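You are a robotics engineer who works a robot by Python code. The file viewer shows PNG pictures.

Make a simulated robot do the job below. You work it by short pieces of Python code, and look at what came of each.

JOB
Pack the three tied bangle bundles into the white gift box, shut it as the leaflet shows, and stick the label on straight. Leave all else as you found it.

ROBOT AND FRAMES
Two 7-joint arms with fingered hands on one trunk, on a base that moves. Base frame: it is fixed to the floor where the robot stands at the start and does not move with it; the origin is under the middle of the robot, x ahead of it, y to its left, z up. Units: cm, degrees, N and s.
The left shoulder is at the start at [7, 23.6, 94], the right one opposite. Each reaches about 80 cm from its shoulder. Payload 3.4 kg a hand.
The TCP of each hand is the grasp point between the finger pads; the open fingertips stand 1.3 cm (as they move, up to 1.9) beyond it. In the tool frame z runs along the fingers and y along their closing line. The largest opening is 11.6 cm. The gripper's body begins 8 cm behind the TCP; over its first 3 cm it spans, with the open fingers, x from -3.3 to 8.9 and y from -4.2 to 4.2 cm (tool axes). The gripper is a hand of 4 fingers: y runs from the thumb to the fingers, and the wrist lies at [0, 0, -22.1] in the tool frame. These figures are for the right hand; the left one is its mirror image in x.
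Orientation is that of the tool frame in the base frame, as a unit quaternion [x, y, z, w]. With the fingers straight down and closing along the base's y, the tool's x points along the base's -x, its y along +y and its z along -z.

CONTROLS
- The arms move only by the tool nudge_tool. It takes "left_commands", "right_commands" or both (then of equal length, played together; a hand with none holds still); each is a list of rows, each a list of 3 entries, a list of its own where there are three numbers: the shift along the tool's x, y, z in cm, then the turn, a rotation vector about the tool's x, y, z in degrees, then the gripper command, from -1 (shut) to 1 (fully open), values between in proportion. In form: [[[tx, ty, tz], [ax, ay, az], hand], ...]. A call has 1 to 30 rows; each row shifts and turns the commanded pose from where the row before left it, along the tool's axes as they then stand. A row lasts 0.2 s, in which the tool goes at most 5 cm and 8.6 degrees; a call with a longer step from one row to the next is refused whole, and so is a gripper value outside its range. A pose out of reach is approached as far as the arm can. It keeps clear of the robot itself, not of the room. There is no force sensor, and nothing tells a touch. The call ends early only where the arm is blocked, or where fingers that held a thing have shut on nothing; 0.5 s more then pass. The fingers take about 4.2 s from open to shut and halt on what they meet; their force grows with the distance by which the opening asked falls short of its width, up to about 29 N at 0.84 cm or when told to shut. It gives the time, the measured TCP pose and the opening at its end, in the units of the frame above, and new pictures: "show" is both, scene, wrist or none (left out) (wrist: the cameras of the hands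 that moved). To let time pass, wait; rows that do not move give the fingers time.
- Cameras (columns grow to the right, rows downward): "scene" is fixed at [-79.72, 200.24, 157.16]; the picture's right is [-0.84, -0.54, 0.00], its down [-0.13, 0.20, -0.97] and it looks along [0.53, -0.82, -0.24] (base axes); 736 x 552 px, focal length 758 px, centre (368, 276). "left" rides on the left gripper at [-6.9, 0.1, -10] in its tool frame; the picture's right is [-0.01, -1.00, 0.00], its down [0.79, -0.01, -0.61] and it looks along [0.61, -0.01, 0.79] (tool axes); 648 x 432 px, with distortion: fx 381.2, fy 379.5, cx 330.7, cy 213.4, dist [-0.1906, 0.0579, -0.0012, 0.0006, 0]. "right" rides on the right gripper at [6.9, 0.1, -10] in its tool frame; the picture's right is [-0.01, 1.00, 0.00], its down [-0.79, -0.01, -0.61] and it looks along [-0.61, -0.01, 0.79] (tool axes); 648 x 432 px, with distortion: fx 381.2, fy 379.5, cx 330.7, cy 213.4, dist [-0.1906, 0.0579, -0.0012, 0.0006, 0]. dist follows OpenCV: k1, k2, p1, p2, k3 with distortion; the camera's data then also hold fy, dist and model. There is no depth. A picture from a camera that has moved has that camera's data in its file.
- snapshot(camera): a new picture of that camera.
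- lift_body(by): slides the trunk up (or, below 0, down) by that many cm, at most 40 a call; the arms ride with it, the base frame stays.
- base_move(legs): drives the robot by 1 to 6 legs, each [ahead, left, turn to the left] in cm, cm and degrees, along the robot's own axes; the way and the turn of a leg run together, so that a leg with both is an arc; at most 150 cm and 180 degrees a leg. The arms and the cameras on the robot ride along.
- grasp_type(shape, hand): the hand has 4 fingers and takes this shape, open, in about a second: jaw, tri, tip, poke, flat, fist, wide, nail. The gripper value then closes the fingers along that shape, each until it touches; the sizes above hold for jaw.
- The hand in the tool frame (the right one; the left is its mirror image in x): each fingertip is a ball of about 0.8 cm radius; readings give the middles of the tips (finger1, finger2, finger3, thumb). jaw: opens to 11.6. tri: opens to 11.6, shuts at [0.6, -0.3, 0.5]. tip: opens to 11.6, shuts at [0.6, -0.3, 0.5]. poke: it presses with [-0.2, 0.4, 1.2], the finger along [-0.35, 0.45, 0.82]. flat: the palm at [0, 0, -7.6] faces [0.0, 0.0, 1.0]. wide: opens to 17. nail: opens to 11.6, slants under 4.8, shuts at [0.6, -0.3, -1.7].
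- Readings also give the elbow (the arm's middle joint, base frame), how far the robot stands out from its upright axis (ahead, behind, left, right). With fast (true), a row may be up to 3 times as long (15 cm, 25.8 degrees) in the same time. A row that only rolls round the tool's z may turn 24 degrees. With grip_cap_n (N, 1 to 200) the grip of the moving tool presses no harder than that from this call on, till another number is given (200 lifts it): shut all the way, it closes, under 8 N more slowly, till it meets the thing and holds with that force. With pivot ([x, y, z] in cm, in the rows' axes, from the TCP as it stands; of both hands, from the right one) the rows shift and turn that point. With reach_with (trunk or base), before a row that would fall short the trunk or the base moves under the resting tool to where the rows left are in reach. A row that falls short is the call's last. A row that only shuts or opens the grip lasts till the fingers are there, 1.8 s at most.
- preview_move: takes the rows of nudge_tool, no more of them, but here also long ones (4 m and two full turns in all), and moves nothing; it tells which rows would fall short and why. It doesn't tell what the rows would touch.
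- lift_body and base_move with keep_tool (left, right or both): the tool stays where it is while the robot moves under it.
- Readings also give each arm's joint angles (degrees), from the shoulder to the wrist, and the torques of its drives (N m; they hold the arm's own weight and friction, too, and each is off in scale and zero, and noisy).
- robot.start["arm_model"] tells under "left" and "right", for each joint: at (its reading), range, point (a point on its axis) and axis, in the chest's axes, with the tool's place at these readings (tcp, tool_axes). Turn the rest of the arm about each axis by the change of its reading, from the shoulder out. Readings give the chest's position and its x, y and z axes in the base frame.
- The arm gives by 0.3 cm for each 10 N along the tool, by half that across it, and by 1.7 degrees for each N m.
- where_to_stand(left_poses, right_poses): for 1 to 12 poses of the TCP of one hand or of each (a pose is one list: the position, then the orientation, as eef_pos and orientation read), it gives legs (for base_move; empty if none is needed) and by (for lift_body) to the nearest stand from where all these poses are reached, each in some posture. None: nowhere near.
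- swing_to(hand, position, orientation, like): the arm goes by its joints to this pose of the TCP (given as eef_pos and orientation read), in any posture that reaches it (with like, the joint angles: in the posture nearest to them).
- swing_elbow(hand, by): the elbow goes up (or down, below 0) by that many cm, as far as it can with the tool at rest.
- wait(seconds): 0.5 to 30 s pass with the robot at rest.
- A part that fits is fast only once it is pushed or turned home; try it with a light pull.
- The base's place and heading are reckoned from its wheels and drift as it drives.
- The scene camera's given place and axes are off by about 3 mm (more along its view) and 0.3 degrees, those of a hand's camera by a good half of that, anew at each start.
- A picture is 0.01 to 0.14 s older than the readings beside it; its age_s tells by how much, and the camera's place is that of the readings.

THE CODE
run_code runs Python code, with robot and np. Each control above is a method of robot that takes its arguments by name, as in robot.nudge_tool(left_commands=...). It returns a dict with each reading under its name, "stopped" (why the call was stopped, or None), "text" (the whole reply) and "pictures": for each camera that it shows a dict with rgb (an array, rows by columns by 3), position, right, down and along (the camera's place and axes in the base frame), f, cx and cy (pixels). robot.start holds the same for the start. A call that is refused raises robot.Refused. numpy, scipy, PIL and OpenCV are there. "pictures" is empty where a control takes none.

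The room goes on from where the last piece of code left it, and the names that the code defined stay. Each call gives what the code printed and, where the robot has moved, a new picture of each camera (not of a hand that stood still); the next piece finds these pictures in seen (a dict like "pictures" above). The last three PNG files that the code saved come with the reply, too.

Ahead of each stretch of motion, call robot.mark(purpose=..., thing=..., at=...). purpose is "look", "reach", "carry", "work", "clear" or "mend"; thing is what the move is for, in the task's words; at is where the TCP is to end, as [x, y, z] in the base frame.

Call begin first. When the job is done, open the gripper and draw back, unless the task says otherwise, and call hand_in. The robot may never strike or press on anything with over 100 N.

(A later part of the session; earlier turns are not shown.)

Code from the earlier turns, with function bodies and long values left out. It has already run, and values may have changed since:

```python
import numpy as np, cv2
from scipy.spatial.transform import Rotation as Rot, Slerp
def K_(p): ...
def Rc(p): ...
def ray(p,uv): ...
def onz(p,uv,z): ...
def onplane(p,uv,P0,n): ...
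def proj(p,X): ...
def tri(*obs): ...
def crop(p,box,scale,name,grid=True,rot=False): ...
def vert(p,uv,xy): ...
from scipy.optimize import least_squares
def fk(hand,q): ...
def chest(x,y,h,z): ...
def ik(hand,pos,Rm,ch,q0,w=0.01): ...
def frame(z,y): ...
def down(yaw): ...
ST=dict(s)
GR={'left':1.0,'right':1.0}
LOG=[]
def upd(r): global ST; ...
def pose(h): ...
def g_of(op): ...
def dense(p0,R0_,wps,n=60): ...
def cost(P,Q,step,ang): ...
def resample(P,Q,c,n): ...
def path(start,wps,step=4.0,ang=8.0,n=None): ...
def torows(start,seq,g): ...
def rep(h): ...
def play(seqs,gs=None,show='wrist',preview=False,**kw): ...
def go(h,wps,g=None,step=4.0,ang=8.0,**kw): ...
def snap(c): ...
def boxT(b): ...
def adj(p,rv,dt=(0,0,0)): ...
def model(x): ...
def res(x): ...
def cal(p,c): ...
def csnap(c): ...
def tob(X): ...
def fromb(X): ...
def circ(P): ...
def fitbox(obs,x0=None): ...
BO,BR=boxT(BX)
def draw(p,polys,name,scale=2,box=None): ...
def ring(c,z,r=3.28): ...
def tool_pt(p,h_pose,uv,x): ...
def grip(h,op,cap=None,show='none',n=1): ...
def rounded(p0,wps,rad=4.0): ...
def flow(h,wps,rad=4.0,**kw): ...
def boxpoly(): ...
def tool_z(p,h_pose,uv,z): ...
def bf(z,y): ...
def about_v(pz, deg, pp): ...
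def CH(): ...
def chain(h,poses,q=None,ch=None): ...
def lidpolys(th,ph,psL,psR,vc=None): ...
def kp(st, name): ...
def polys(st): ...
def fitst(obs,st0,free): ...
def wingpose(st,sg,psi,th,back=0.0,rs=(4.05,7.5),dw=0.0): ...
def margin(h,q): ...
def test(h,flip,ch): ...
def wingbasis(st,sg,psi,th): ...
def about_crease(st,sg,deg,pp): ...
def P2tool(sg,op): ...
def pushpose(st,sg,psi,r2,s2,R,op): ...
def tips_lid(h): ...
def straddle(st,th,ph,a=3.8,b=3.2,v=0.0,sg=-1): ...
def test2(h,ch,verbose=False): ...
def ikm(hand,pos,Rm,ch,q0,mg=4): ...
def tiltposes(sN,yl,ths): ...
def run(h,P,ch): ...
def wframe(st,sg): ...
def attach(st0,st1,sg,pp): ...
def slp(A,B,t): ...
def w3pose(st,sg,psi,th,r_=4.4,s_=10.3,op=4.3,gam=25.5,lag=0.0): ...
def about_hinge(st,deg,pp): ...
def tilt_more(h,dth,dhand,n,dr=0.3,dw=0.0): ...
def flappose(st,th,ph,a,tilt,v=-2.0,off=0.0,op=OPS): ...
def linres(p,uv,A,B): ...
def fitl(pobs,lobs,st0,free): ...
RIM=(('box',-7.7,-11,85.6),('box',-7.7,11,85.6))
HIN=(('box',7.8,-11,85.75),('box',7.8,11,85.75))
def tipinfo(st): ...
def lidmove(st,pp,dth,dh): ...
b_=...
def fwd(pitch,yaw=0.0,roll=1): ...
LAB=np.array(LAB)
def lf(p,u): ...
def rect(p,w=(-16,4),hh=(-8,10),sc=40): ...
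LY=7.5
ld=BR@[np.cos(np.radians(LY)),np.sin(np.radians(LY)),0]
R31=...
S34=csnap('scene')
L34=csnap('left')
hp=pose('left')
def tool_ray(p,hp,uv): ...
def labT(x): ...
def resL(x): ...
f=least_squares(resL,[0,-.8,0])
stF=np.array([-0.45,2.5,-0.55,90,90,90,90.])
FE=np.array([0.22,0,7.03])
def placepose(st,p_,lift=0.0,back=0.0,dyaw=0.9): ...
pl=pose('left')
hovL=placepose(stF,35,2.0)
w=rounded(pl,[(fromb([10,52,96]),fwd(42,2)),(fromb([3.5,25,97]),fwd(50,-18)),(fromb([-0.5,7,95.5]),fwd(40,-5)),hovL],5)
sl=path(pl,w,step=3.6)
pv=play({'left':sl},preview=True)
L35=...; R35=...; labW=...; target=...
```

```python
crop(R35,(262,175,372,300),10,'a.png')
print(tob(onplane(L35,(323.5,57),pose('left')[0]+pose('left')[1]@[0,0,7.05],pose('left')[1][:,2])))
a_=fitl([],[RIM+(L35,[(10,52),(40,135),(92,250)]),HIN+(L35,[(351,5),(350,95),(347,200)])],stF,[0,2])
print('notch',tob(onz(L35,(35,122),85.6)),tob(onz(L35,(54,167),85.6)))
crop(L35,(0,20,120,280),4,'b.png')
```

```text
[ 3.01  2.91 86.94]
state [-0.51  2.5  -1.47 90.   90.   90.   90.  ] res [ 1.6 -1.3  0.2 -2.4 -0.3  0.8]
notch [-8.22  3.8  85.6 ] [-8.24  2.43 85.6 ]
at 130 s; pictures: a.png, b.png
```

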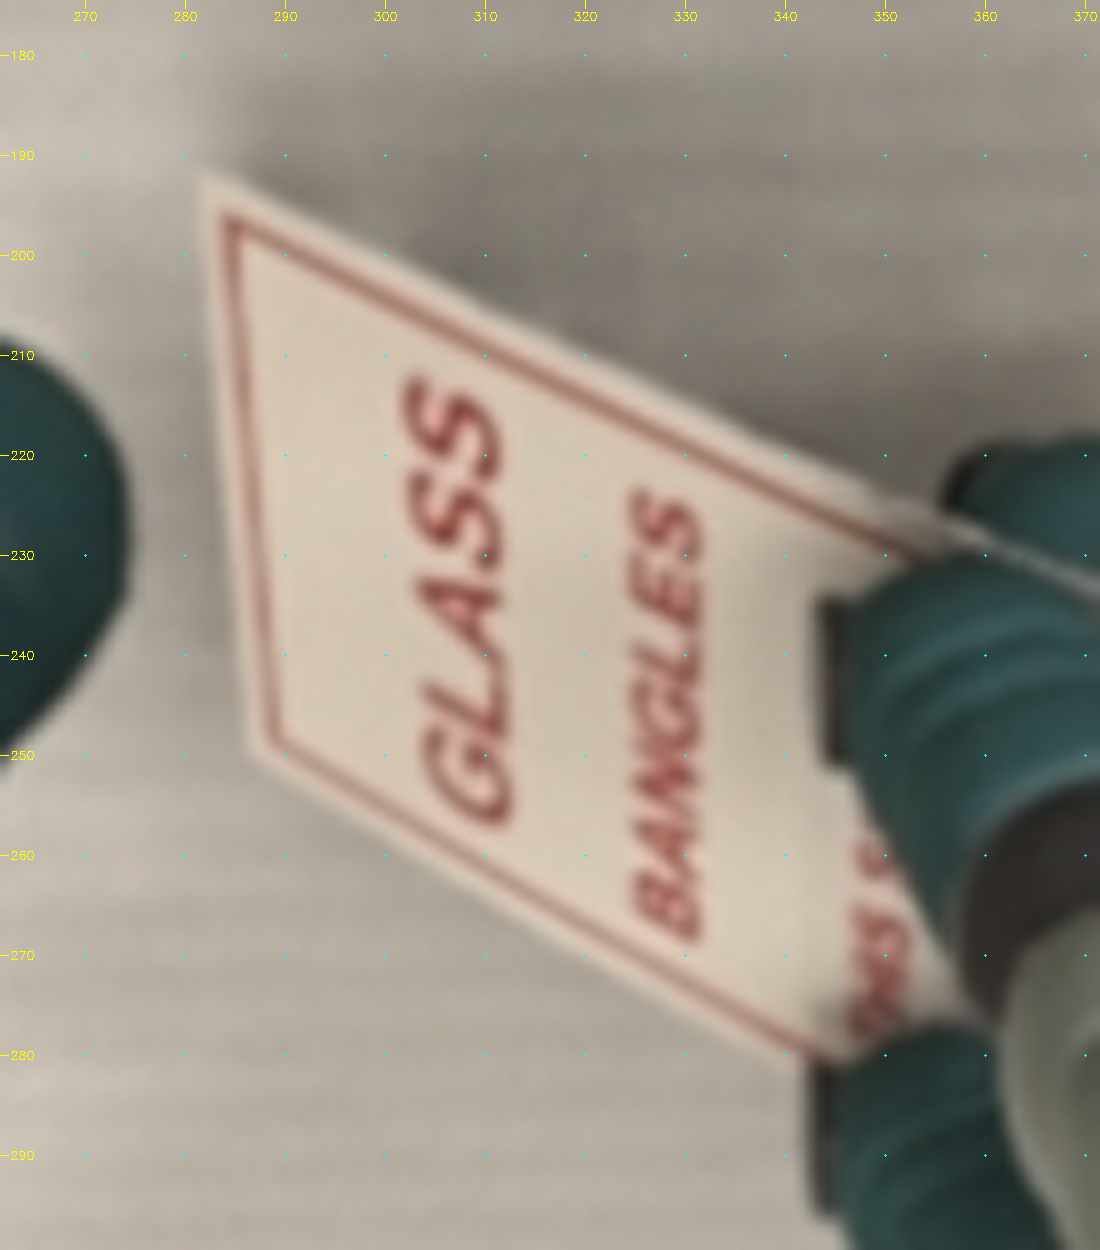

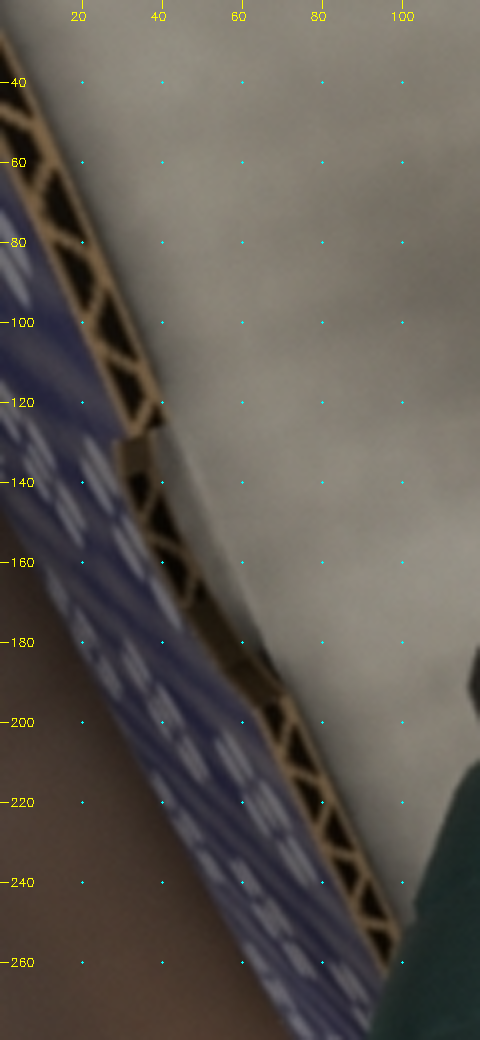

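```python
n1,n2=tob(onz(L35,(36.5,127.5),85.6)),tob(onz(L35,(67,195.5),85.6));print('notch',n1,n2,(n1+n2)/2)
sR=fitst([(('box',7.85,-12.38,85.6),R35,(193.5,66)),(('box',-7.85,-12.38,85.6),R35,(472.5,67)),(('box',-7.85,12.38,85.6),R35,(414.5,329)),(('box',7.85,12.38,85.6),R35,(249.5,330))],stF,[0,1,2])
def inbox(st,X): return Rot.from_euler('z',-st[2],degrees=True).apply(tob(X)-[st[0],st[1],0])
for z in (86.8,87.0):
    A,B=inbox(sR,onz(R35,(281.3,191.3),z)),inbox(sR,onz(R35,(286.3,250),z));print(z,A,B,(A+B)/2,np.linalg.norm(A-B),np.degrees(np.arctan2(-(B-A)[0],(B-A)[1])))
    A,B=inbox(sR,onz(R35,(284.4,196.3),z+.2)),inbox(sR,onz(R35,(288.7,248.6),z+.2));print('  red',np.degrees(np.arctan2(-(B-A)[0],(B-A)[1])))
W_=labW();print(tob(W_[:4]),pose('left')[1][:,0]@BR)
```

```text
notch [-8.24  3.65 85.6 ] [-8.24  1.44 85.6 ] [-8.24  2.55 85.6 ]
state [-0.51  2.8  -0.54 90.   90.   90.   90.  ] res [ 0.2 -0.4  0.3 -1.5 -0.4  2.3 -0.2  2.9]
86.8 [ 3.3 -4.6 86.8] [ 3.33  0.46 86.8 ] [ 3.31 -2.07 86.8 ] 5.05557757061307 -0.33471931639301084
  red -0.23756809662651024
87.0 [ 3.27 -4.73 87.  ] [ 3.3   0.27 87.  ] [ 3.28 -2.23 87.  ] 5.005019804466807 -0.3347193163930874
  red -0.23756809662635509
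[[-3.25 -2.14 91.7 ]
 [-3.15  2.99 91.72]
 [ 3.24  2.88 87.26]
 [ 3.14 -2.25 87.24]] [-0.01 -1.   -0.01]
at 130 s; pictures: none, as the robot has not moved
```

```python
pl=pose('left');pr=pose('right')
Fe=pl[0]+pl[1]@[0.22,0.4,7.03];Ft=Fe+BR@[0.6,0.08,0];Ft[2]=85.6
Rl=Rot.from_euler('z',0.2,degrees=True).as_matrix()@pl[1]
d0=pl[0]-Fe;e0=np.degrees(np.arcsin(d0[2]/np.linalg.norm(d0)));print(tob(Fe),e0)
sl=[(pl[0]+(Ft-Fe)*[a,a,b],Rl) for a,b in ((.6,.35),(1,.7),(1,1))]
for de in (4,8,12,15):
    sl.append((Ft+Rot.from_rotvec(-BR[:,1]*np.radians(de)).apply(d0)*(1-.012*de/15),Rl))
def presspose(uA,z,tilt=2.0,v=-2.1):
    t=np.radians(tilt);R=Rot.from_euler('z',sR[2],degrees=True).as_matrix()@bf([np.sin(t),0,-np.cos(t)],[-1,0,0])
    return kp(sR,('box',uA,v,z))-R@[0,2.48,.45],R
sr=path(pr,rounded(pr,[presspose(3.2,95.5,v=-7),presspose(2.9,90)],3),n=len(sl))
robot.mark(purpose='carry',thing='label',at=sl[-1][0].round(1).tolist())
pv=play({'left':sl,'right':sr},preview=True)
if 'every row is in reach' in pv['text']:
    r=play({'left':sl,'right':sr})
    R36=csnap('right');S36=csnap('scene');L36=csnap('left')
    draw(L36,[polys(stF)[4][:8],target(stF)],'a.png');draw(R36,[polys(sR)[4][:8],target(sR)],'b.png')
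```

```text
[ 2.97  0.33 86.92] 38.16273198110992
7 rows; every row is in reach
left fingertips at the last pose, as now bent (base frame): [[62.4, -21.9, 87.8], [63.4, -25.6, 87.8], [63.9, -25.5, 88.7], [63.1, -21.7, 88.8]]
right fingertips at the last pose, as now bent (base frame): [[68.3, -24.6, 90.0], [67.6, -20.9, 90.0], [72.6, -19.9, 90.2], [73.2, -23.5, 90.2]]
left pos [ 62.92 -23.84  88.46] z [ 0.8   0.17 -0.58] y [-0.57 -0.11 -0.82] open 0.03 q [98.4, -6.8, -114.3, 115.2, -137.7, 97.7, 128.9] elb [51.37, -1.15, 114.98]
   err [-0.04 -0.01  0.12] 0.37 rows 7 t 132.8
right pos [ 70.19 -22.27  90.66] z [ 0.04  0.   -1.  ] y [-0.98 -0.19 -0.04] open 3.33 q [86.9, 26.7, -84.7, 94.2, -94.7, 93.4, 67.4] elb [60.35, -51.18, 110.94]
   err [-0.26 -0.03  0.12] 0.28 rows 7 t 132.8
at 133 s; pictures: scene, right, left, a.png, b.png
```

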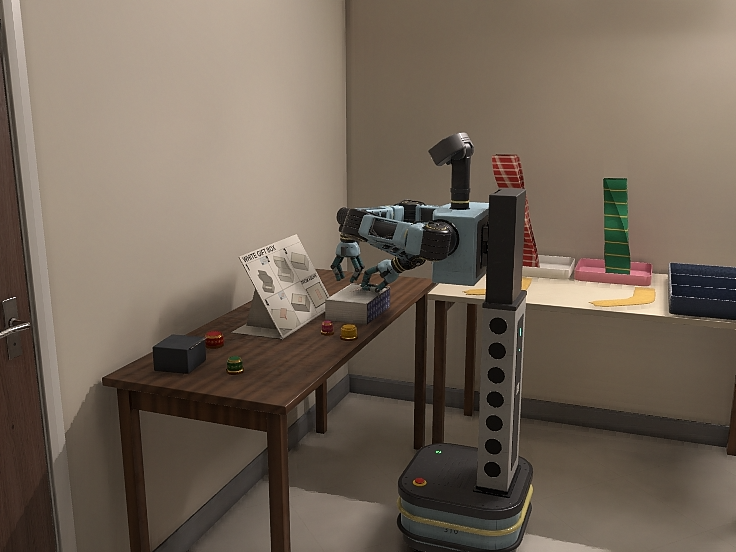

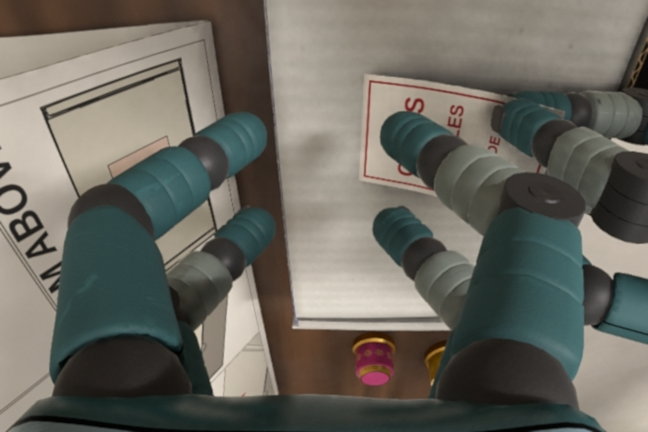

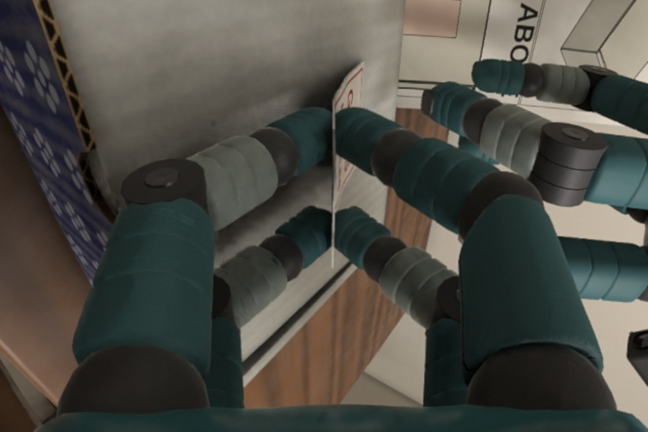

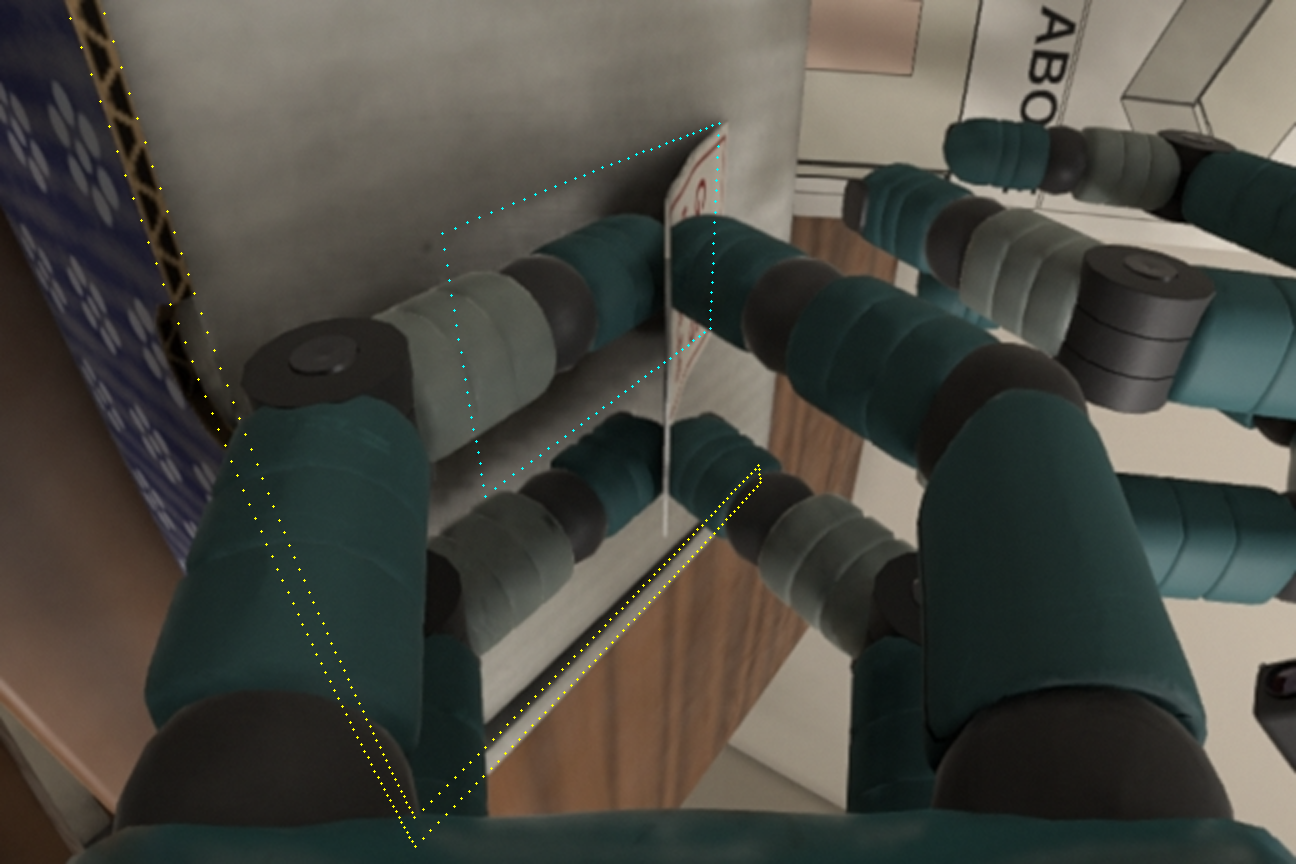

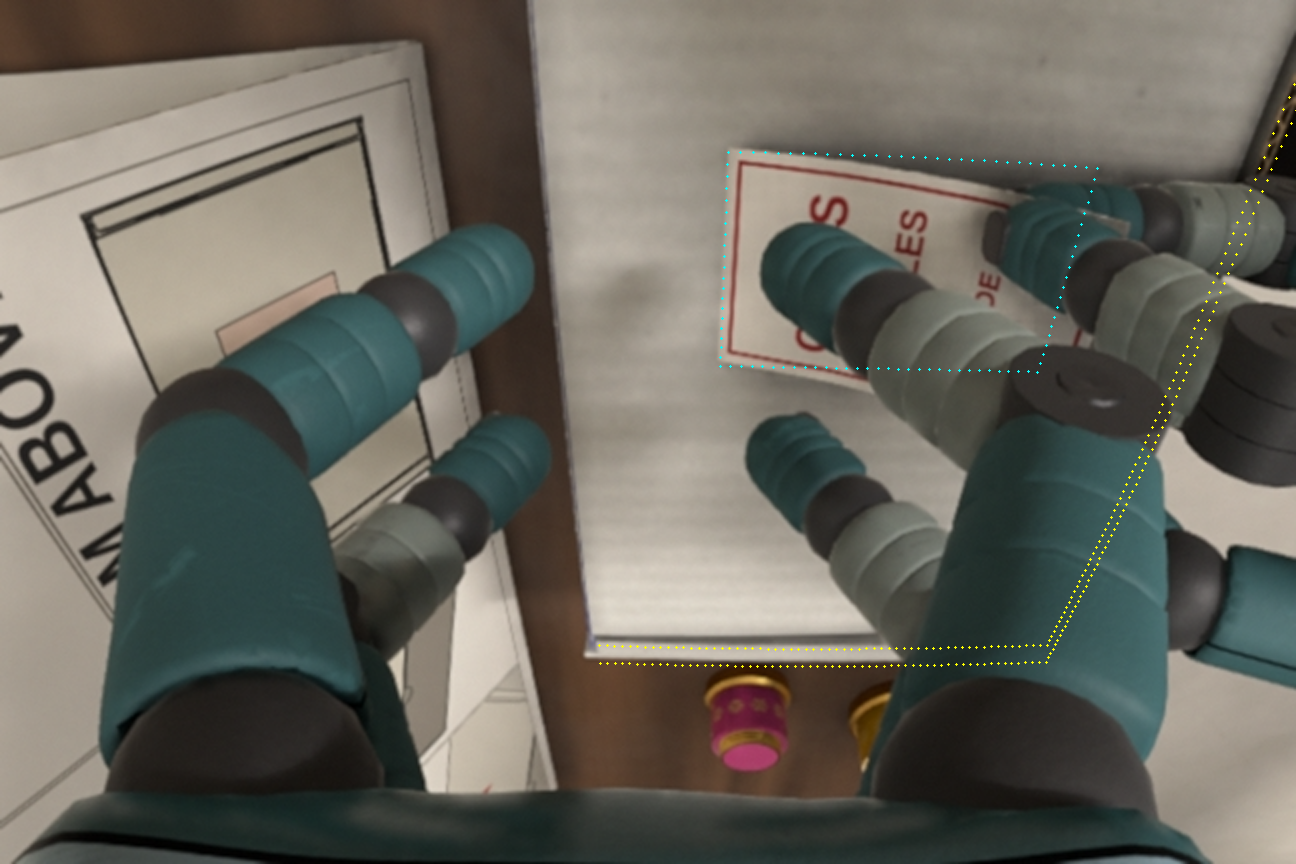

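```python
PP_=presspose(3.1,86.15,tilt=3)
robot.mark(purpose='work',thing='label',at=PP_[0].round(1).tolist())
r=play({'right':[presspose(3.1,z,tilt=3) for z in (88.8,87.6,86.8,86.35,86.15,86.15)]})
def tipsW(h): p,R=pose(h);return np.array(ST[h+'_fingertips'])@R.T+p
print(ST['right_fingertips']);print([inbox(sR,t).round(2).tolist() for t in tipsW('right')],ST['right_joint torques'],LOG[-2]['right_joint torques'])
R37=csnap('right');L37=csnap('left')
draw(L37,[polys(stF)[4][:8],target(stF)],'a.png');draw(R37,[polys(sR)[4][:8],target(sR)],'b.png')
```

```text
right pos [ 70.73 -22.31  87.18] z [ 0.04  0.01 -1.  ] y [-0.98 -0.2  -0.04] open 3.34 q [83.6, 26.8, -86.7, 93.1, -97.9, 89.4, 66.2] elb [59.99, -51.79, 109.37]
   err [ 0.09 -0.1   0.45] 0.73 rows 6 t 134.4
[[1.94, 2.49, 0.4], [-1.89, 2.51, 0.35], [-1.92, -2.52, 0.45], [1.8, -2.48, 0.47]]
[[3.16, -4.17, 86.67], [3.13, -0.34, 86.74], [8.16, -0.29, 86.85], [8.13, -4.01, 86.8]] [7.9, -0.61, 3.37, -0.49, -0.27, -0.56, 0.08] [11.6, -0.5, 7.07, -0.36, -0.08, -0.07, 0.02]
at 134 s; pictures: scene, right, a.png, b.png
```

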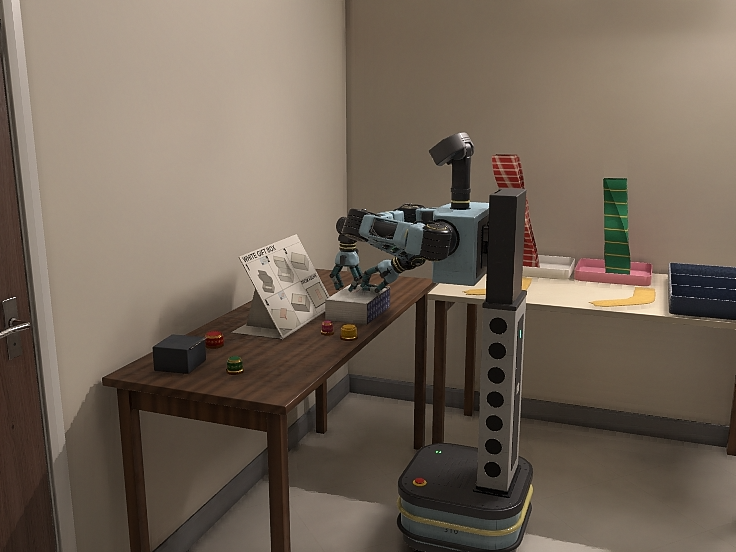

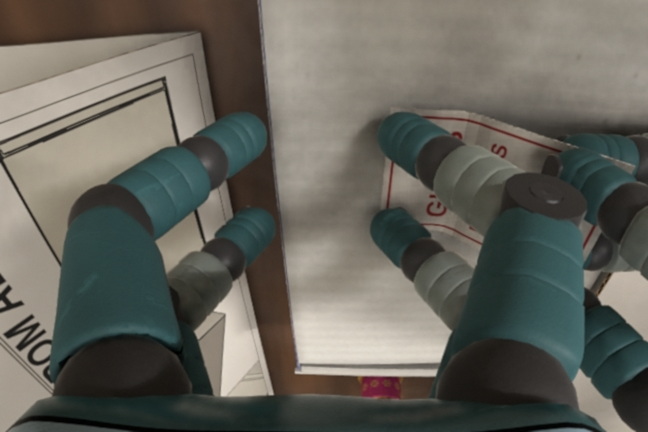

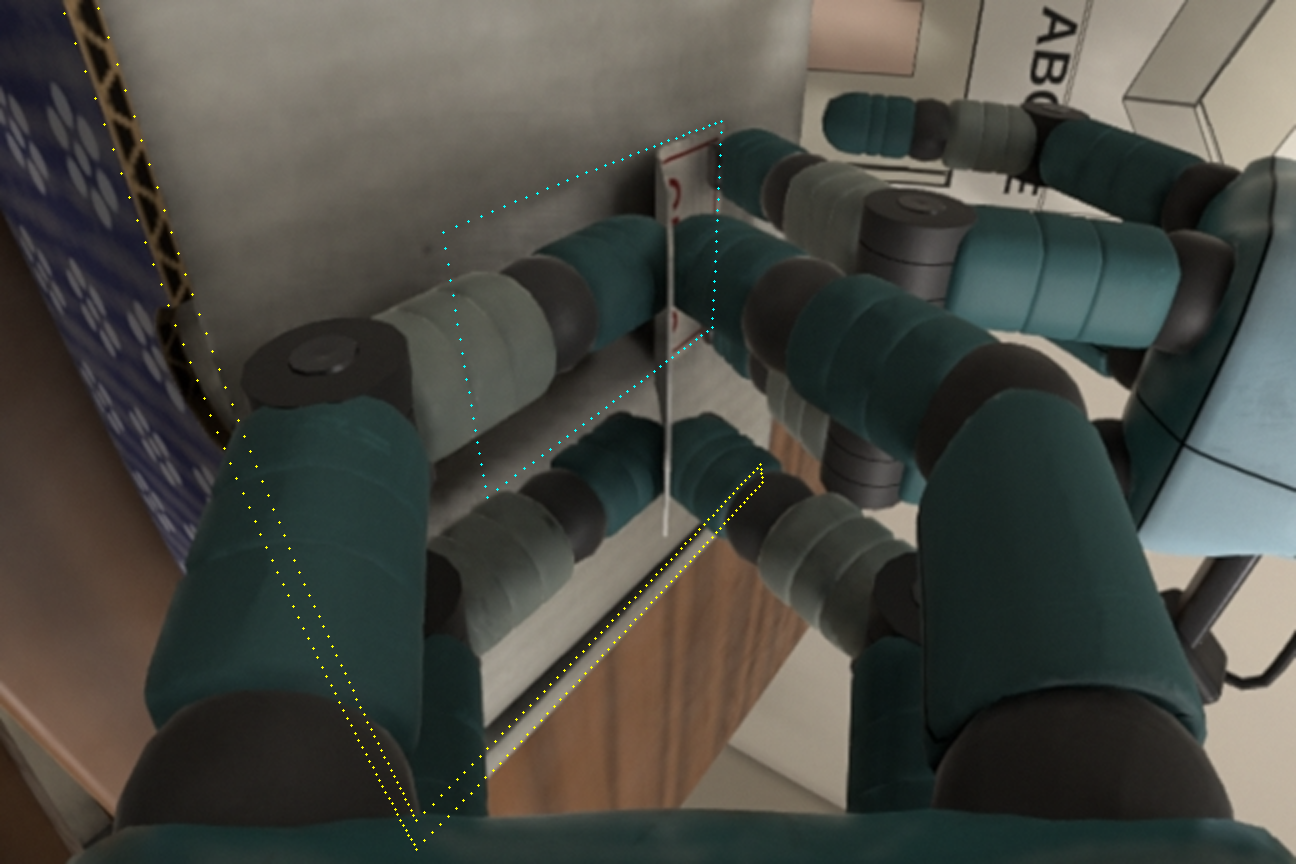

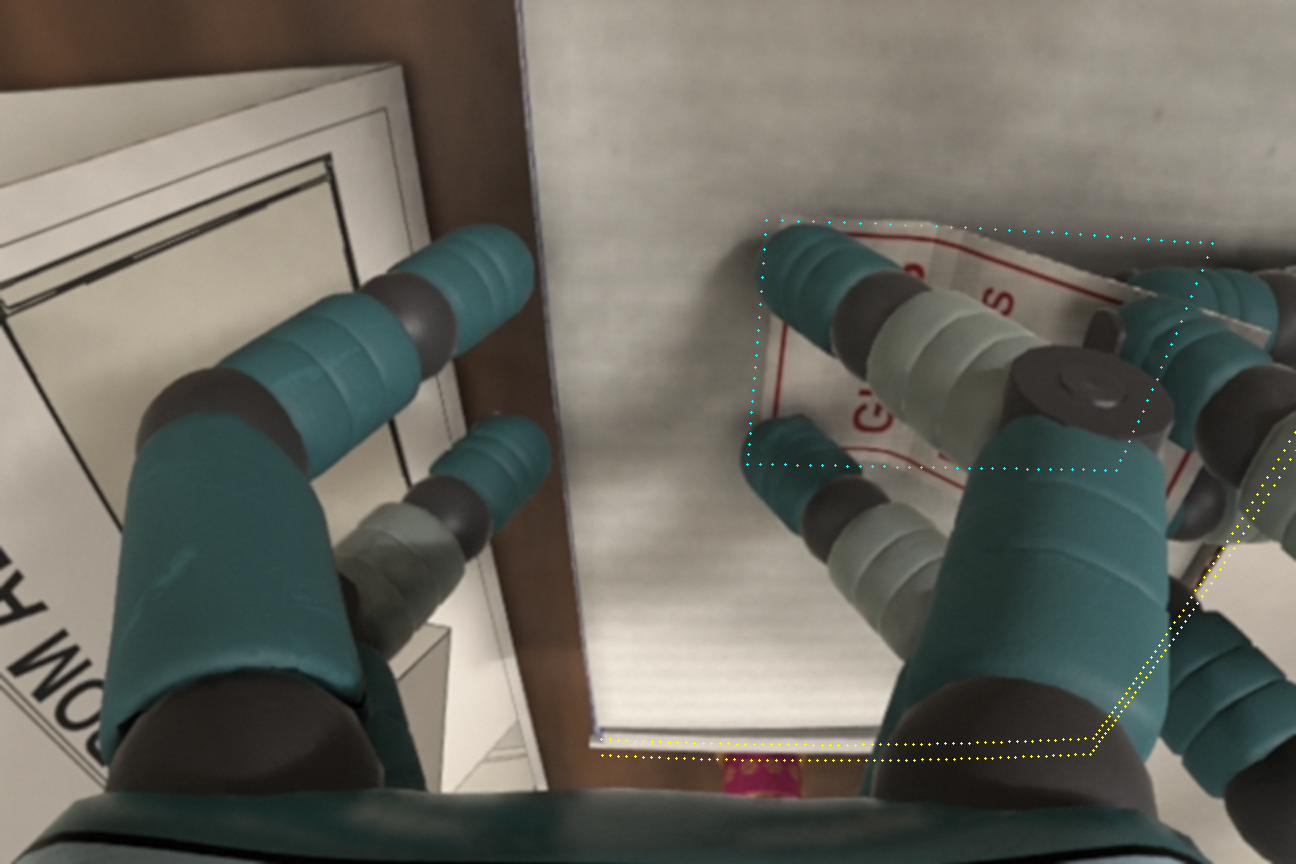

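```python
away=(fromb([-1,17,97]),fwd(68,0))
robot.mark(purpose='clear',thing='label',at=away[0].round(1).tolist())
grip('left',1.5)
pl=pose('left')
sl=[(pl[0]+BR@[-a,0,b],pl[1]) for a,b in ((.5,.1),(1.2,.2),(2.0,.35),(2.8,.7))]
sl+=path(sl[-1],rounded(sl[-1],[(pl[0]+BR@[-3.8,2.5,3.5],fwd(42,0)),(fromb([-4,10,95]),fwd(57,0)),away],2),step=3.2)
pv=play({'left':sl},preview=True)
if 'every row is in reach' in pv['text']:
    r=play({'left':sl})
    R38=csnap('right');L38=csnap('left')
    draw(L38,[polys(stF)[4][:8],target(stF)],'a.png');draw(R38,[polys(sR)[4][:8],target(sR)],'b.png')
```

```text
left opening 1.73 [[-1.88, 1.59, 0.43], [1.9, 1.98, 0.45], [1.93, -1.48, 0.54], [-1.83, -1.61, 0.39]] t 135.8
11 rows; every row is in reach
left fingertips at the last pose, as now bent (base frame): [[59.8, -5.8, 96.1], [60.3, -9.6, 95.9], [63.4, -8.9, 97.1], [62.7, -5.2, 97.3]]
left pos [61.43 -7.37 96.98] z [ 0.37  0.07 -0.93] y [-0.91 -0.19 -0.38] open 1.6 q [105.9, 41.9, -94.1, 127.6, -98.7, 85.9, 86.2] elb [41.98, 19.44, 117.39]
   err [-0.02  0.03 -0.02] 0.46 rows 11 t 138.6
at 139 s; pictures: scene, left, a.png, b.png
```

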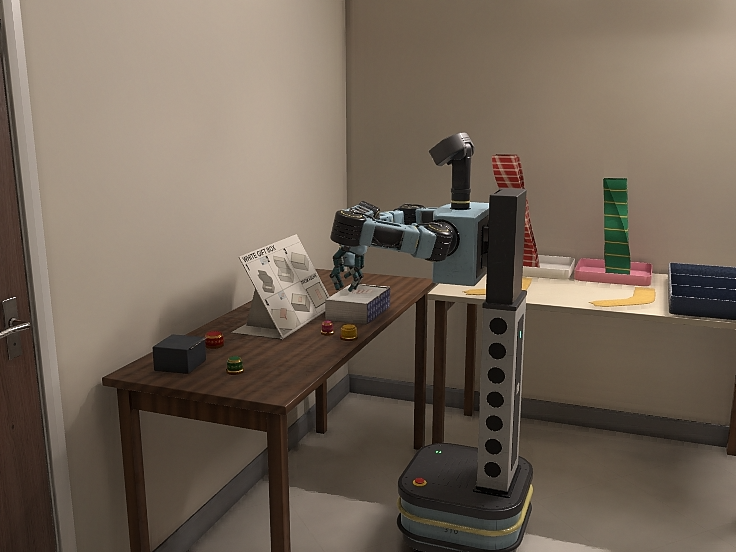

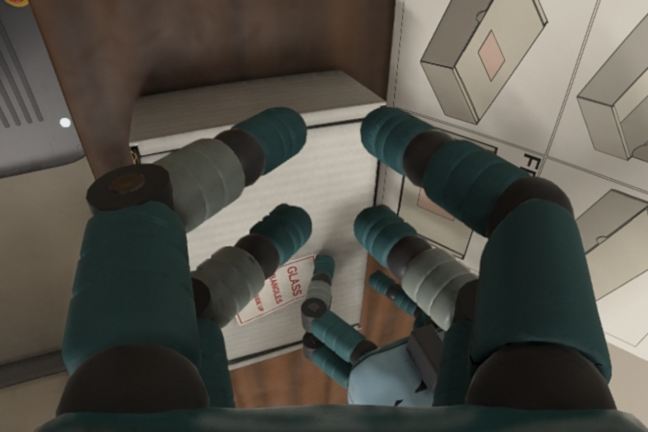

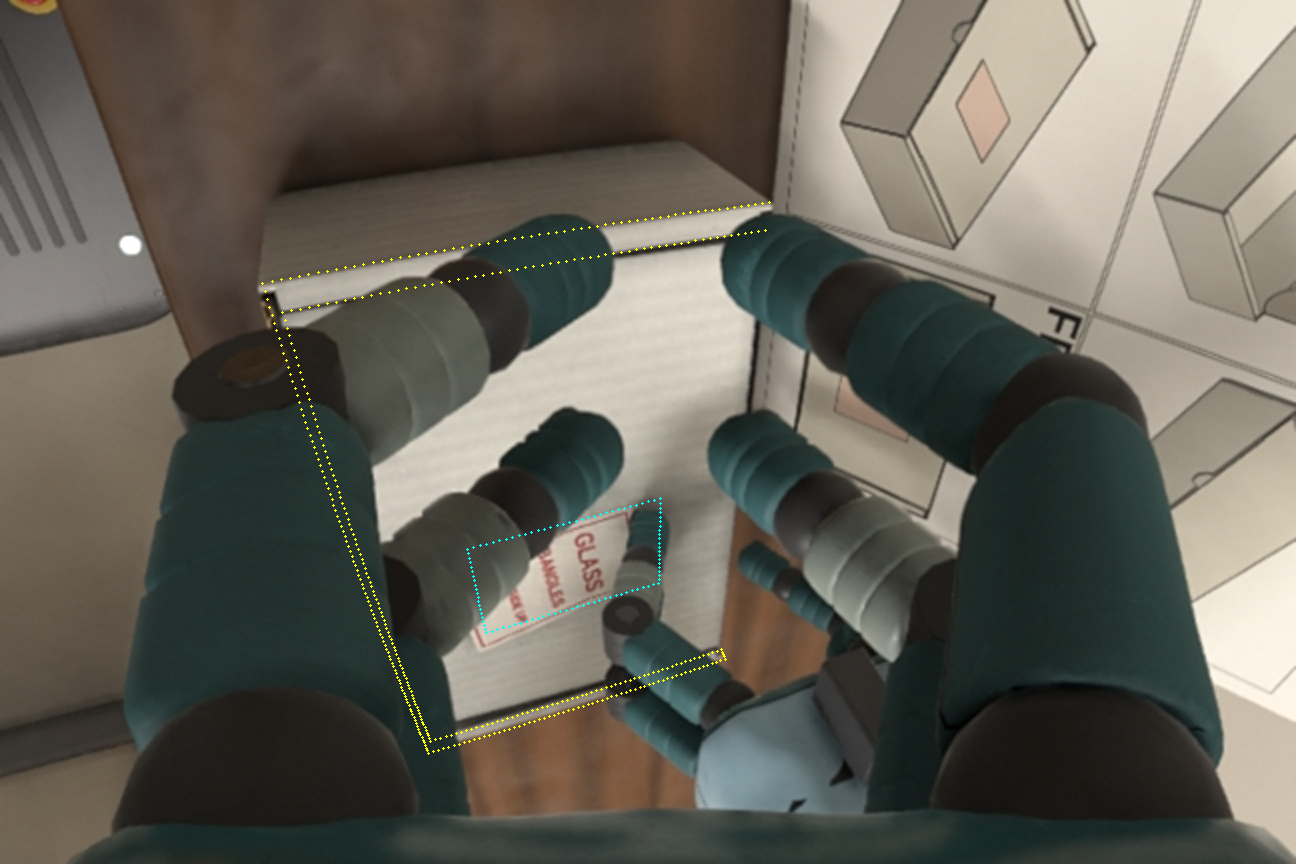

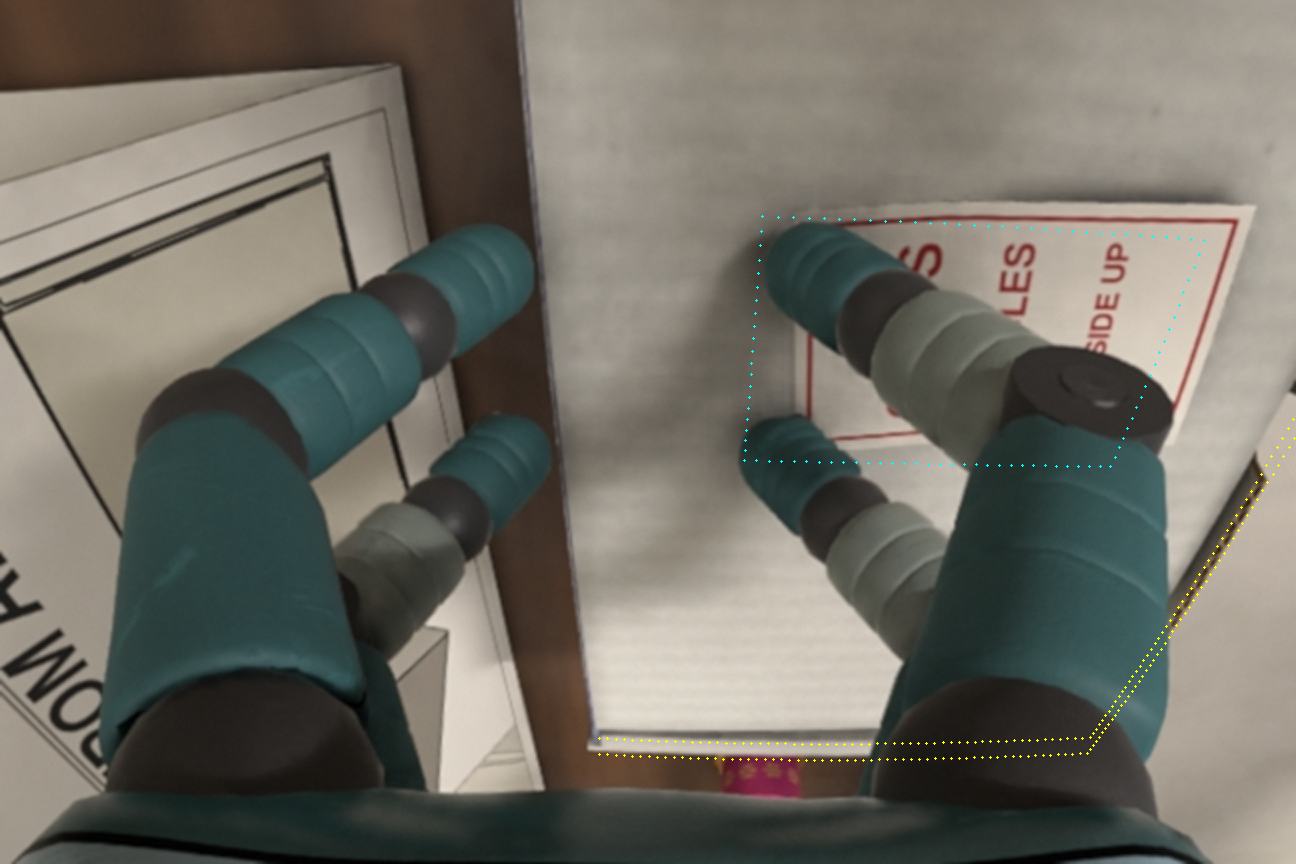

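```python
crop(R38,(365,90,645,245),5,'a.png');crop(L38,(225,240,345,335),10,'b.png')
sR2=fitl([(('box',7.85,12.38,85.6),R38,(294,375))],[HIN+(R38,[(259,0),(271,150),(286,300)]),RIM+(R38,[(625,245),(590,303)]),(('box',-7,12.38,85.6),('box',7,12.38,85.6),R38,[(430,379)])],sR,[0,1,2])
for z in (85.6,85.8):
    P=[inbox(sR2,onz(R38,u,z)) for u in [(420,111),(520,108.5),(619,110),(586,208),(420,220),(460,217),(405,172),(405,206)]]
    print(np.array(P)[:,:2].round(2).tolist());print(np.degrees(np.arctan2(*(P[0]-P[2])[[1,0]])),np.degrees(np.arctan2(-(P[3]-P[2])[0],(P[3]-P[2])[1])))
```

```text
state [-0.57  2.72 -1.23 90.   90.   90.   90.  ] res [-0.4  0.1 -0.1 -0.6 -0.8  2.6  1.1 -0.1]
[[2.83, -4.46], [-0.51, -4.76], [-4.16, -5.01], [-4.6, -0.83], [2.19, 0.03], [0.62, -0.18], [3.06, -2.12], [2.87, -0.62]]
4.505436580278904 6.018143185235071
[[2.88, -4.53], [-0.41, -4.83], [-4.0, -5.08], [-4.43, -0.97], [2.24, -0.12], [0.7, -0.33], [3.09, -2.24], [2.91, -0.76]]
4.505436580278895 6.018143185235114
at 139 s; pictures: a.png, b.png
```

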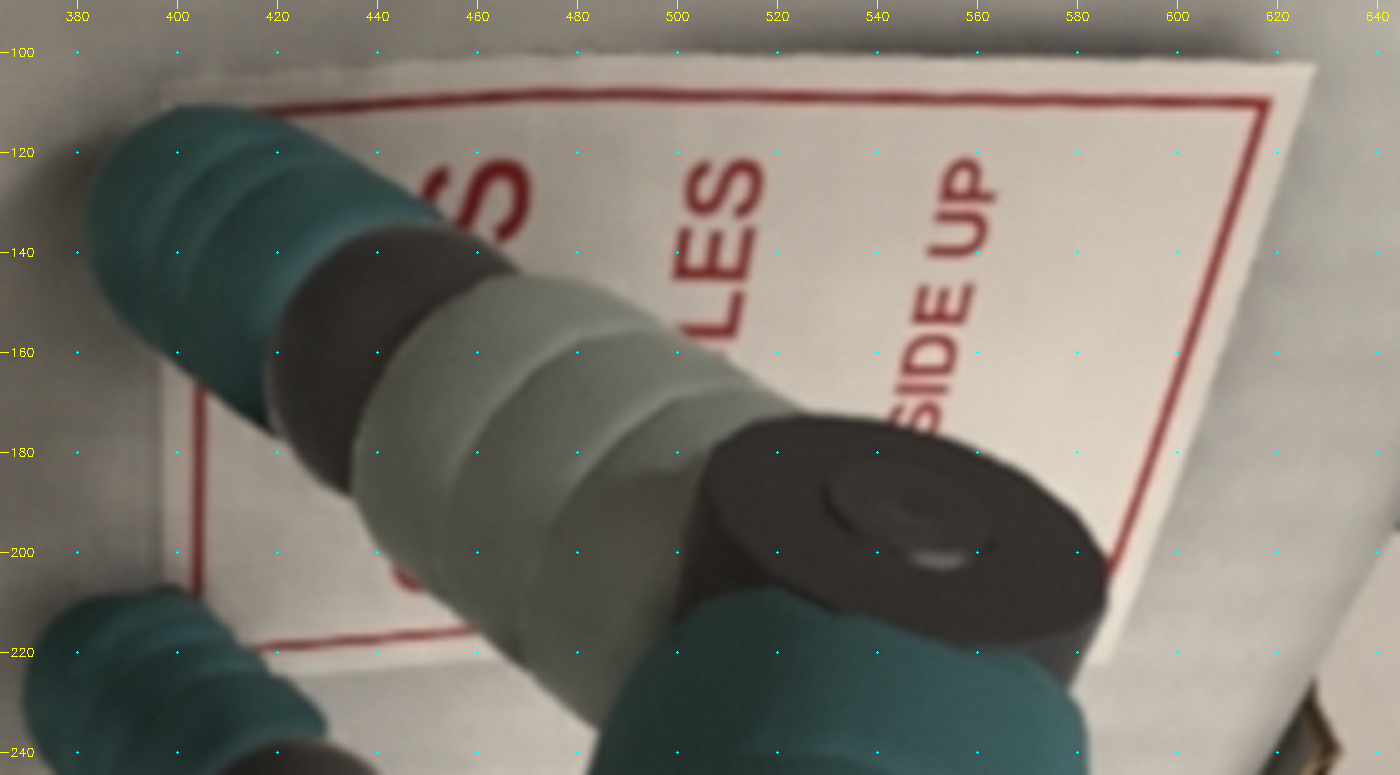

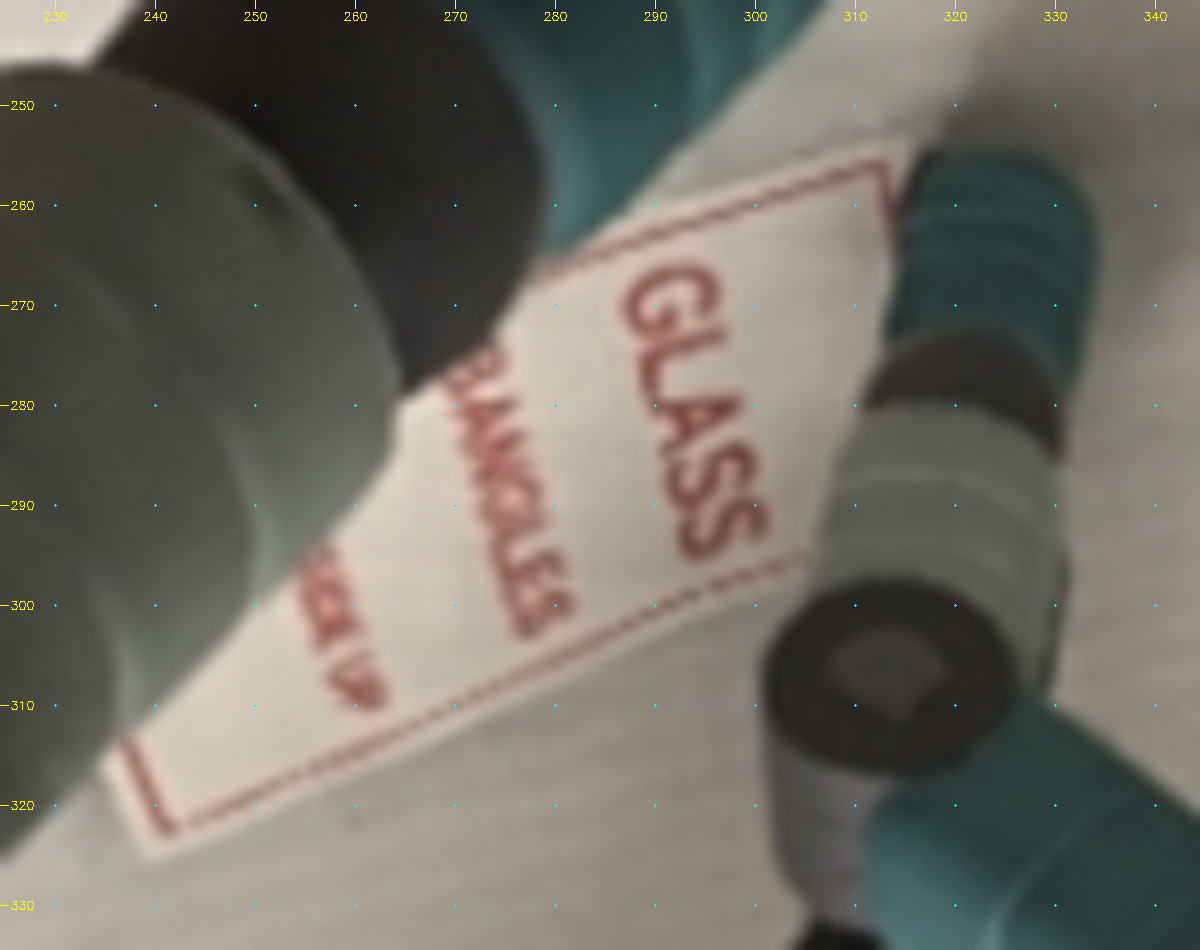

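```python
pl=csnap('left'); pr=csnap('right'); ps=csnap('scene')
from PIL import Image
Image.fromarray(pl['rgb']).resize((1296,864),Image.LANCZOS).save('l.png')
Image.fromarray(pr['rgb']).resize((1296,864),Image.LANCZOS).save('r.png')
Image.fromarray(ps['rgb']).save('s.png')
print(pose('left'),pose('right'))
print(GR)
```

```text
(array([61.43, -7.37, 96.98]), array([[ 0.2 , -0.91,  0.37],
       [-0.98, -0.19,  0.07],
       [ 0.01, -0.38, -0.93]])) (array([ 70.68, -22.27,  87.17]), array([[ 0.19, -0.98,  0.04],
       [-0.98, -0.19,  0.01],
       [ 0.  , -0.04, -1.  ]]))
{'left': -0.7413793103448276, 'right': -0.39655172413793105}
at 139 s; pictures: l.png, r.png, s.png
```

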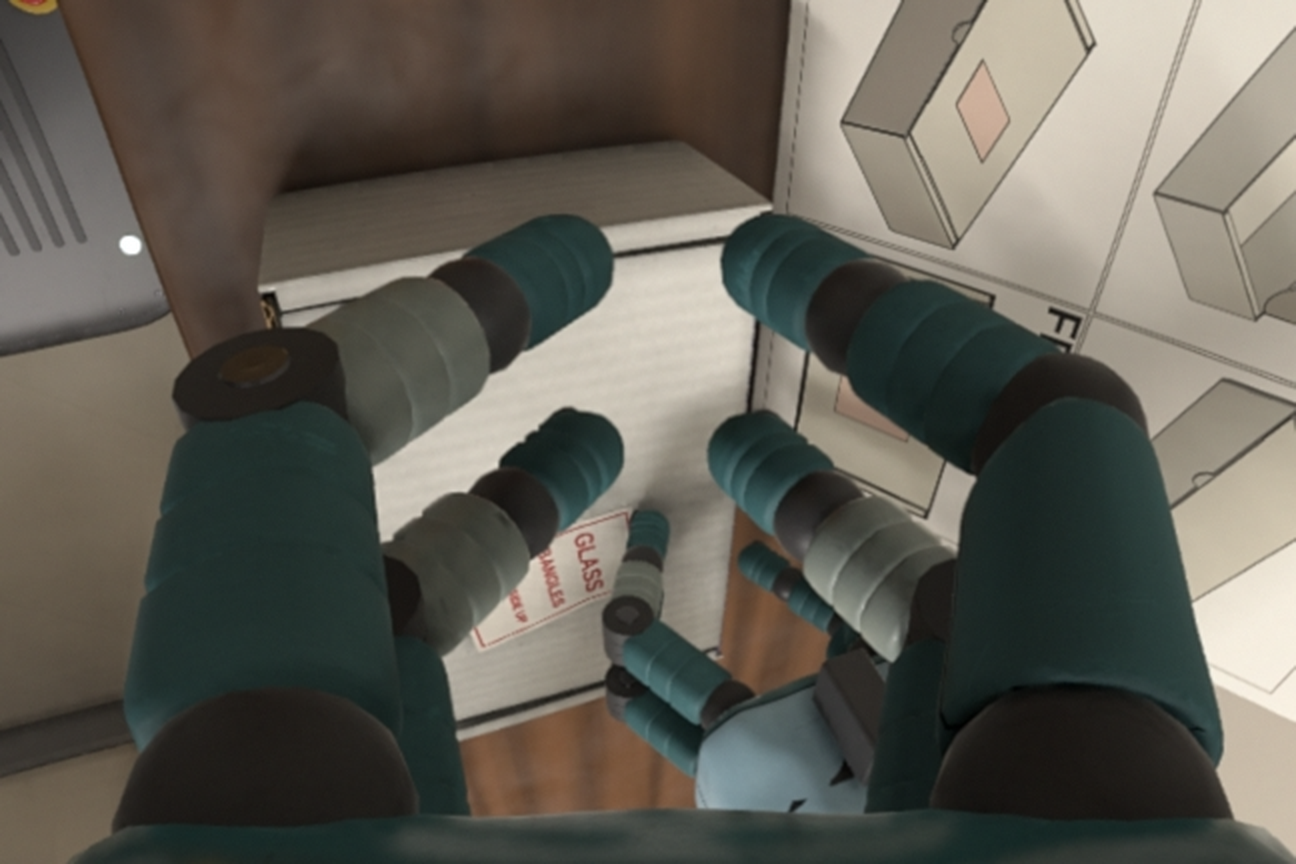

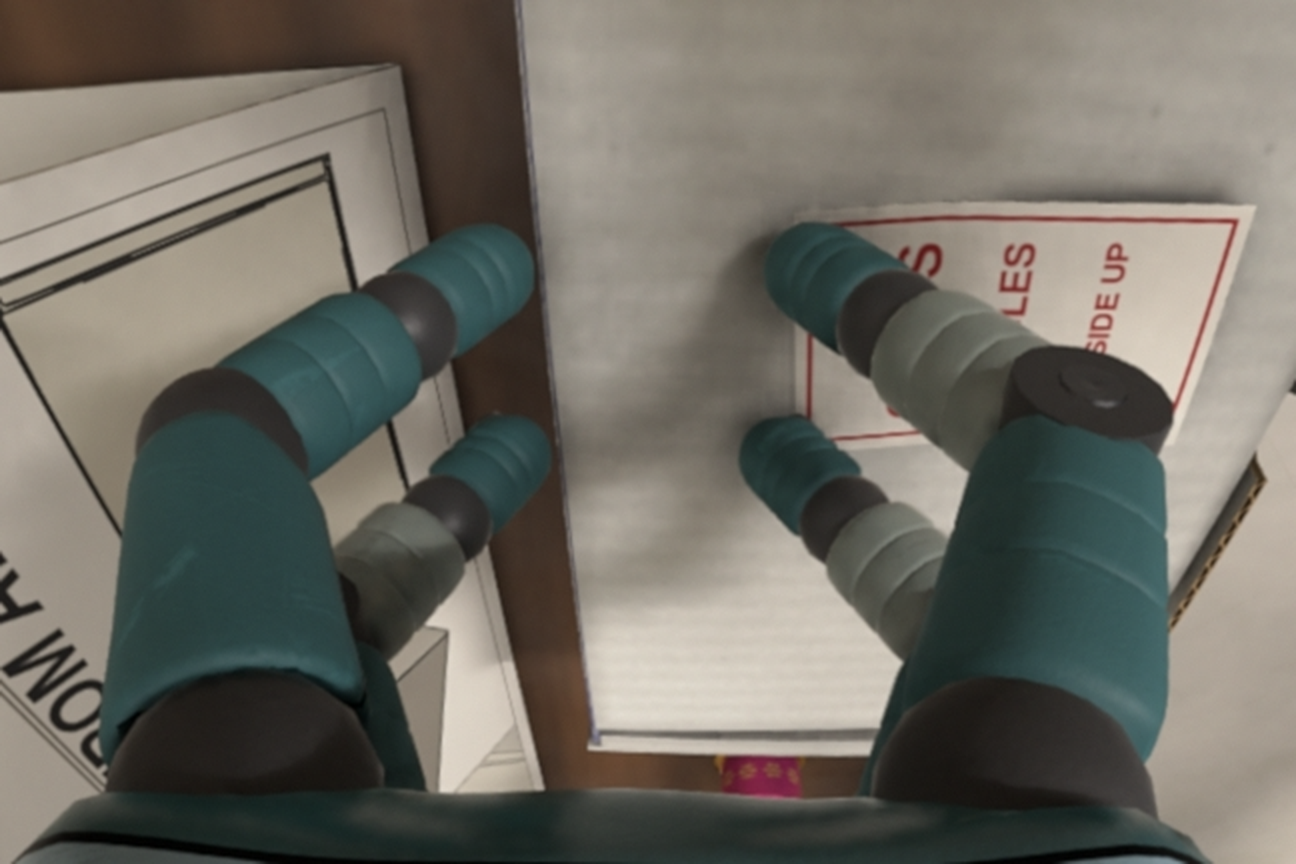

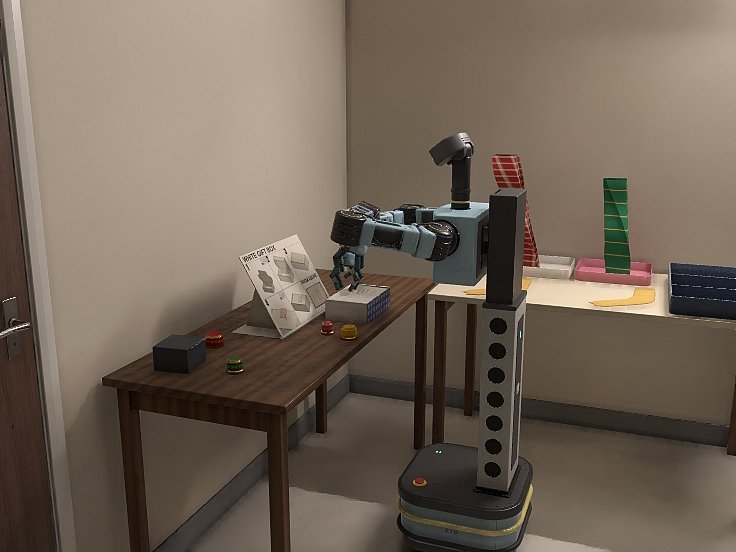

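```python
crop(pr,(370,80,648,250),5,'a.png')
crop(pl,(200,230,380,380),7,'b.png')
crop(pr,(240,0,460,400),3,'c.png')
```

```text
at 139 s; pictures: a.png, b.png, c.png
```

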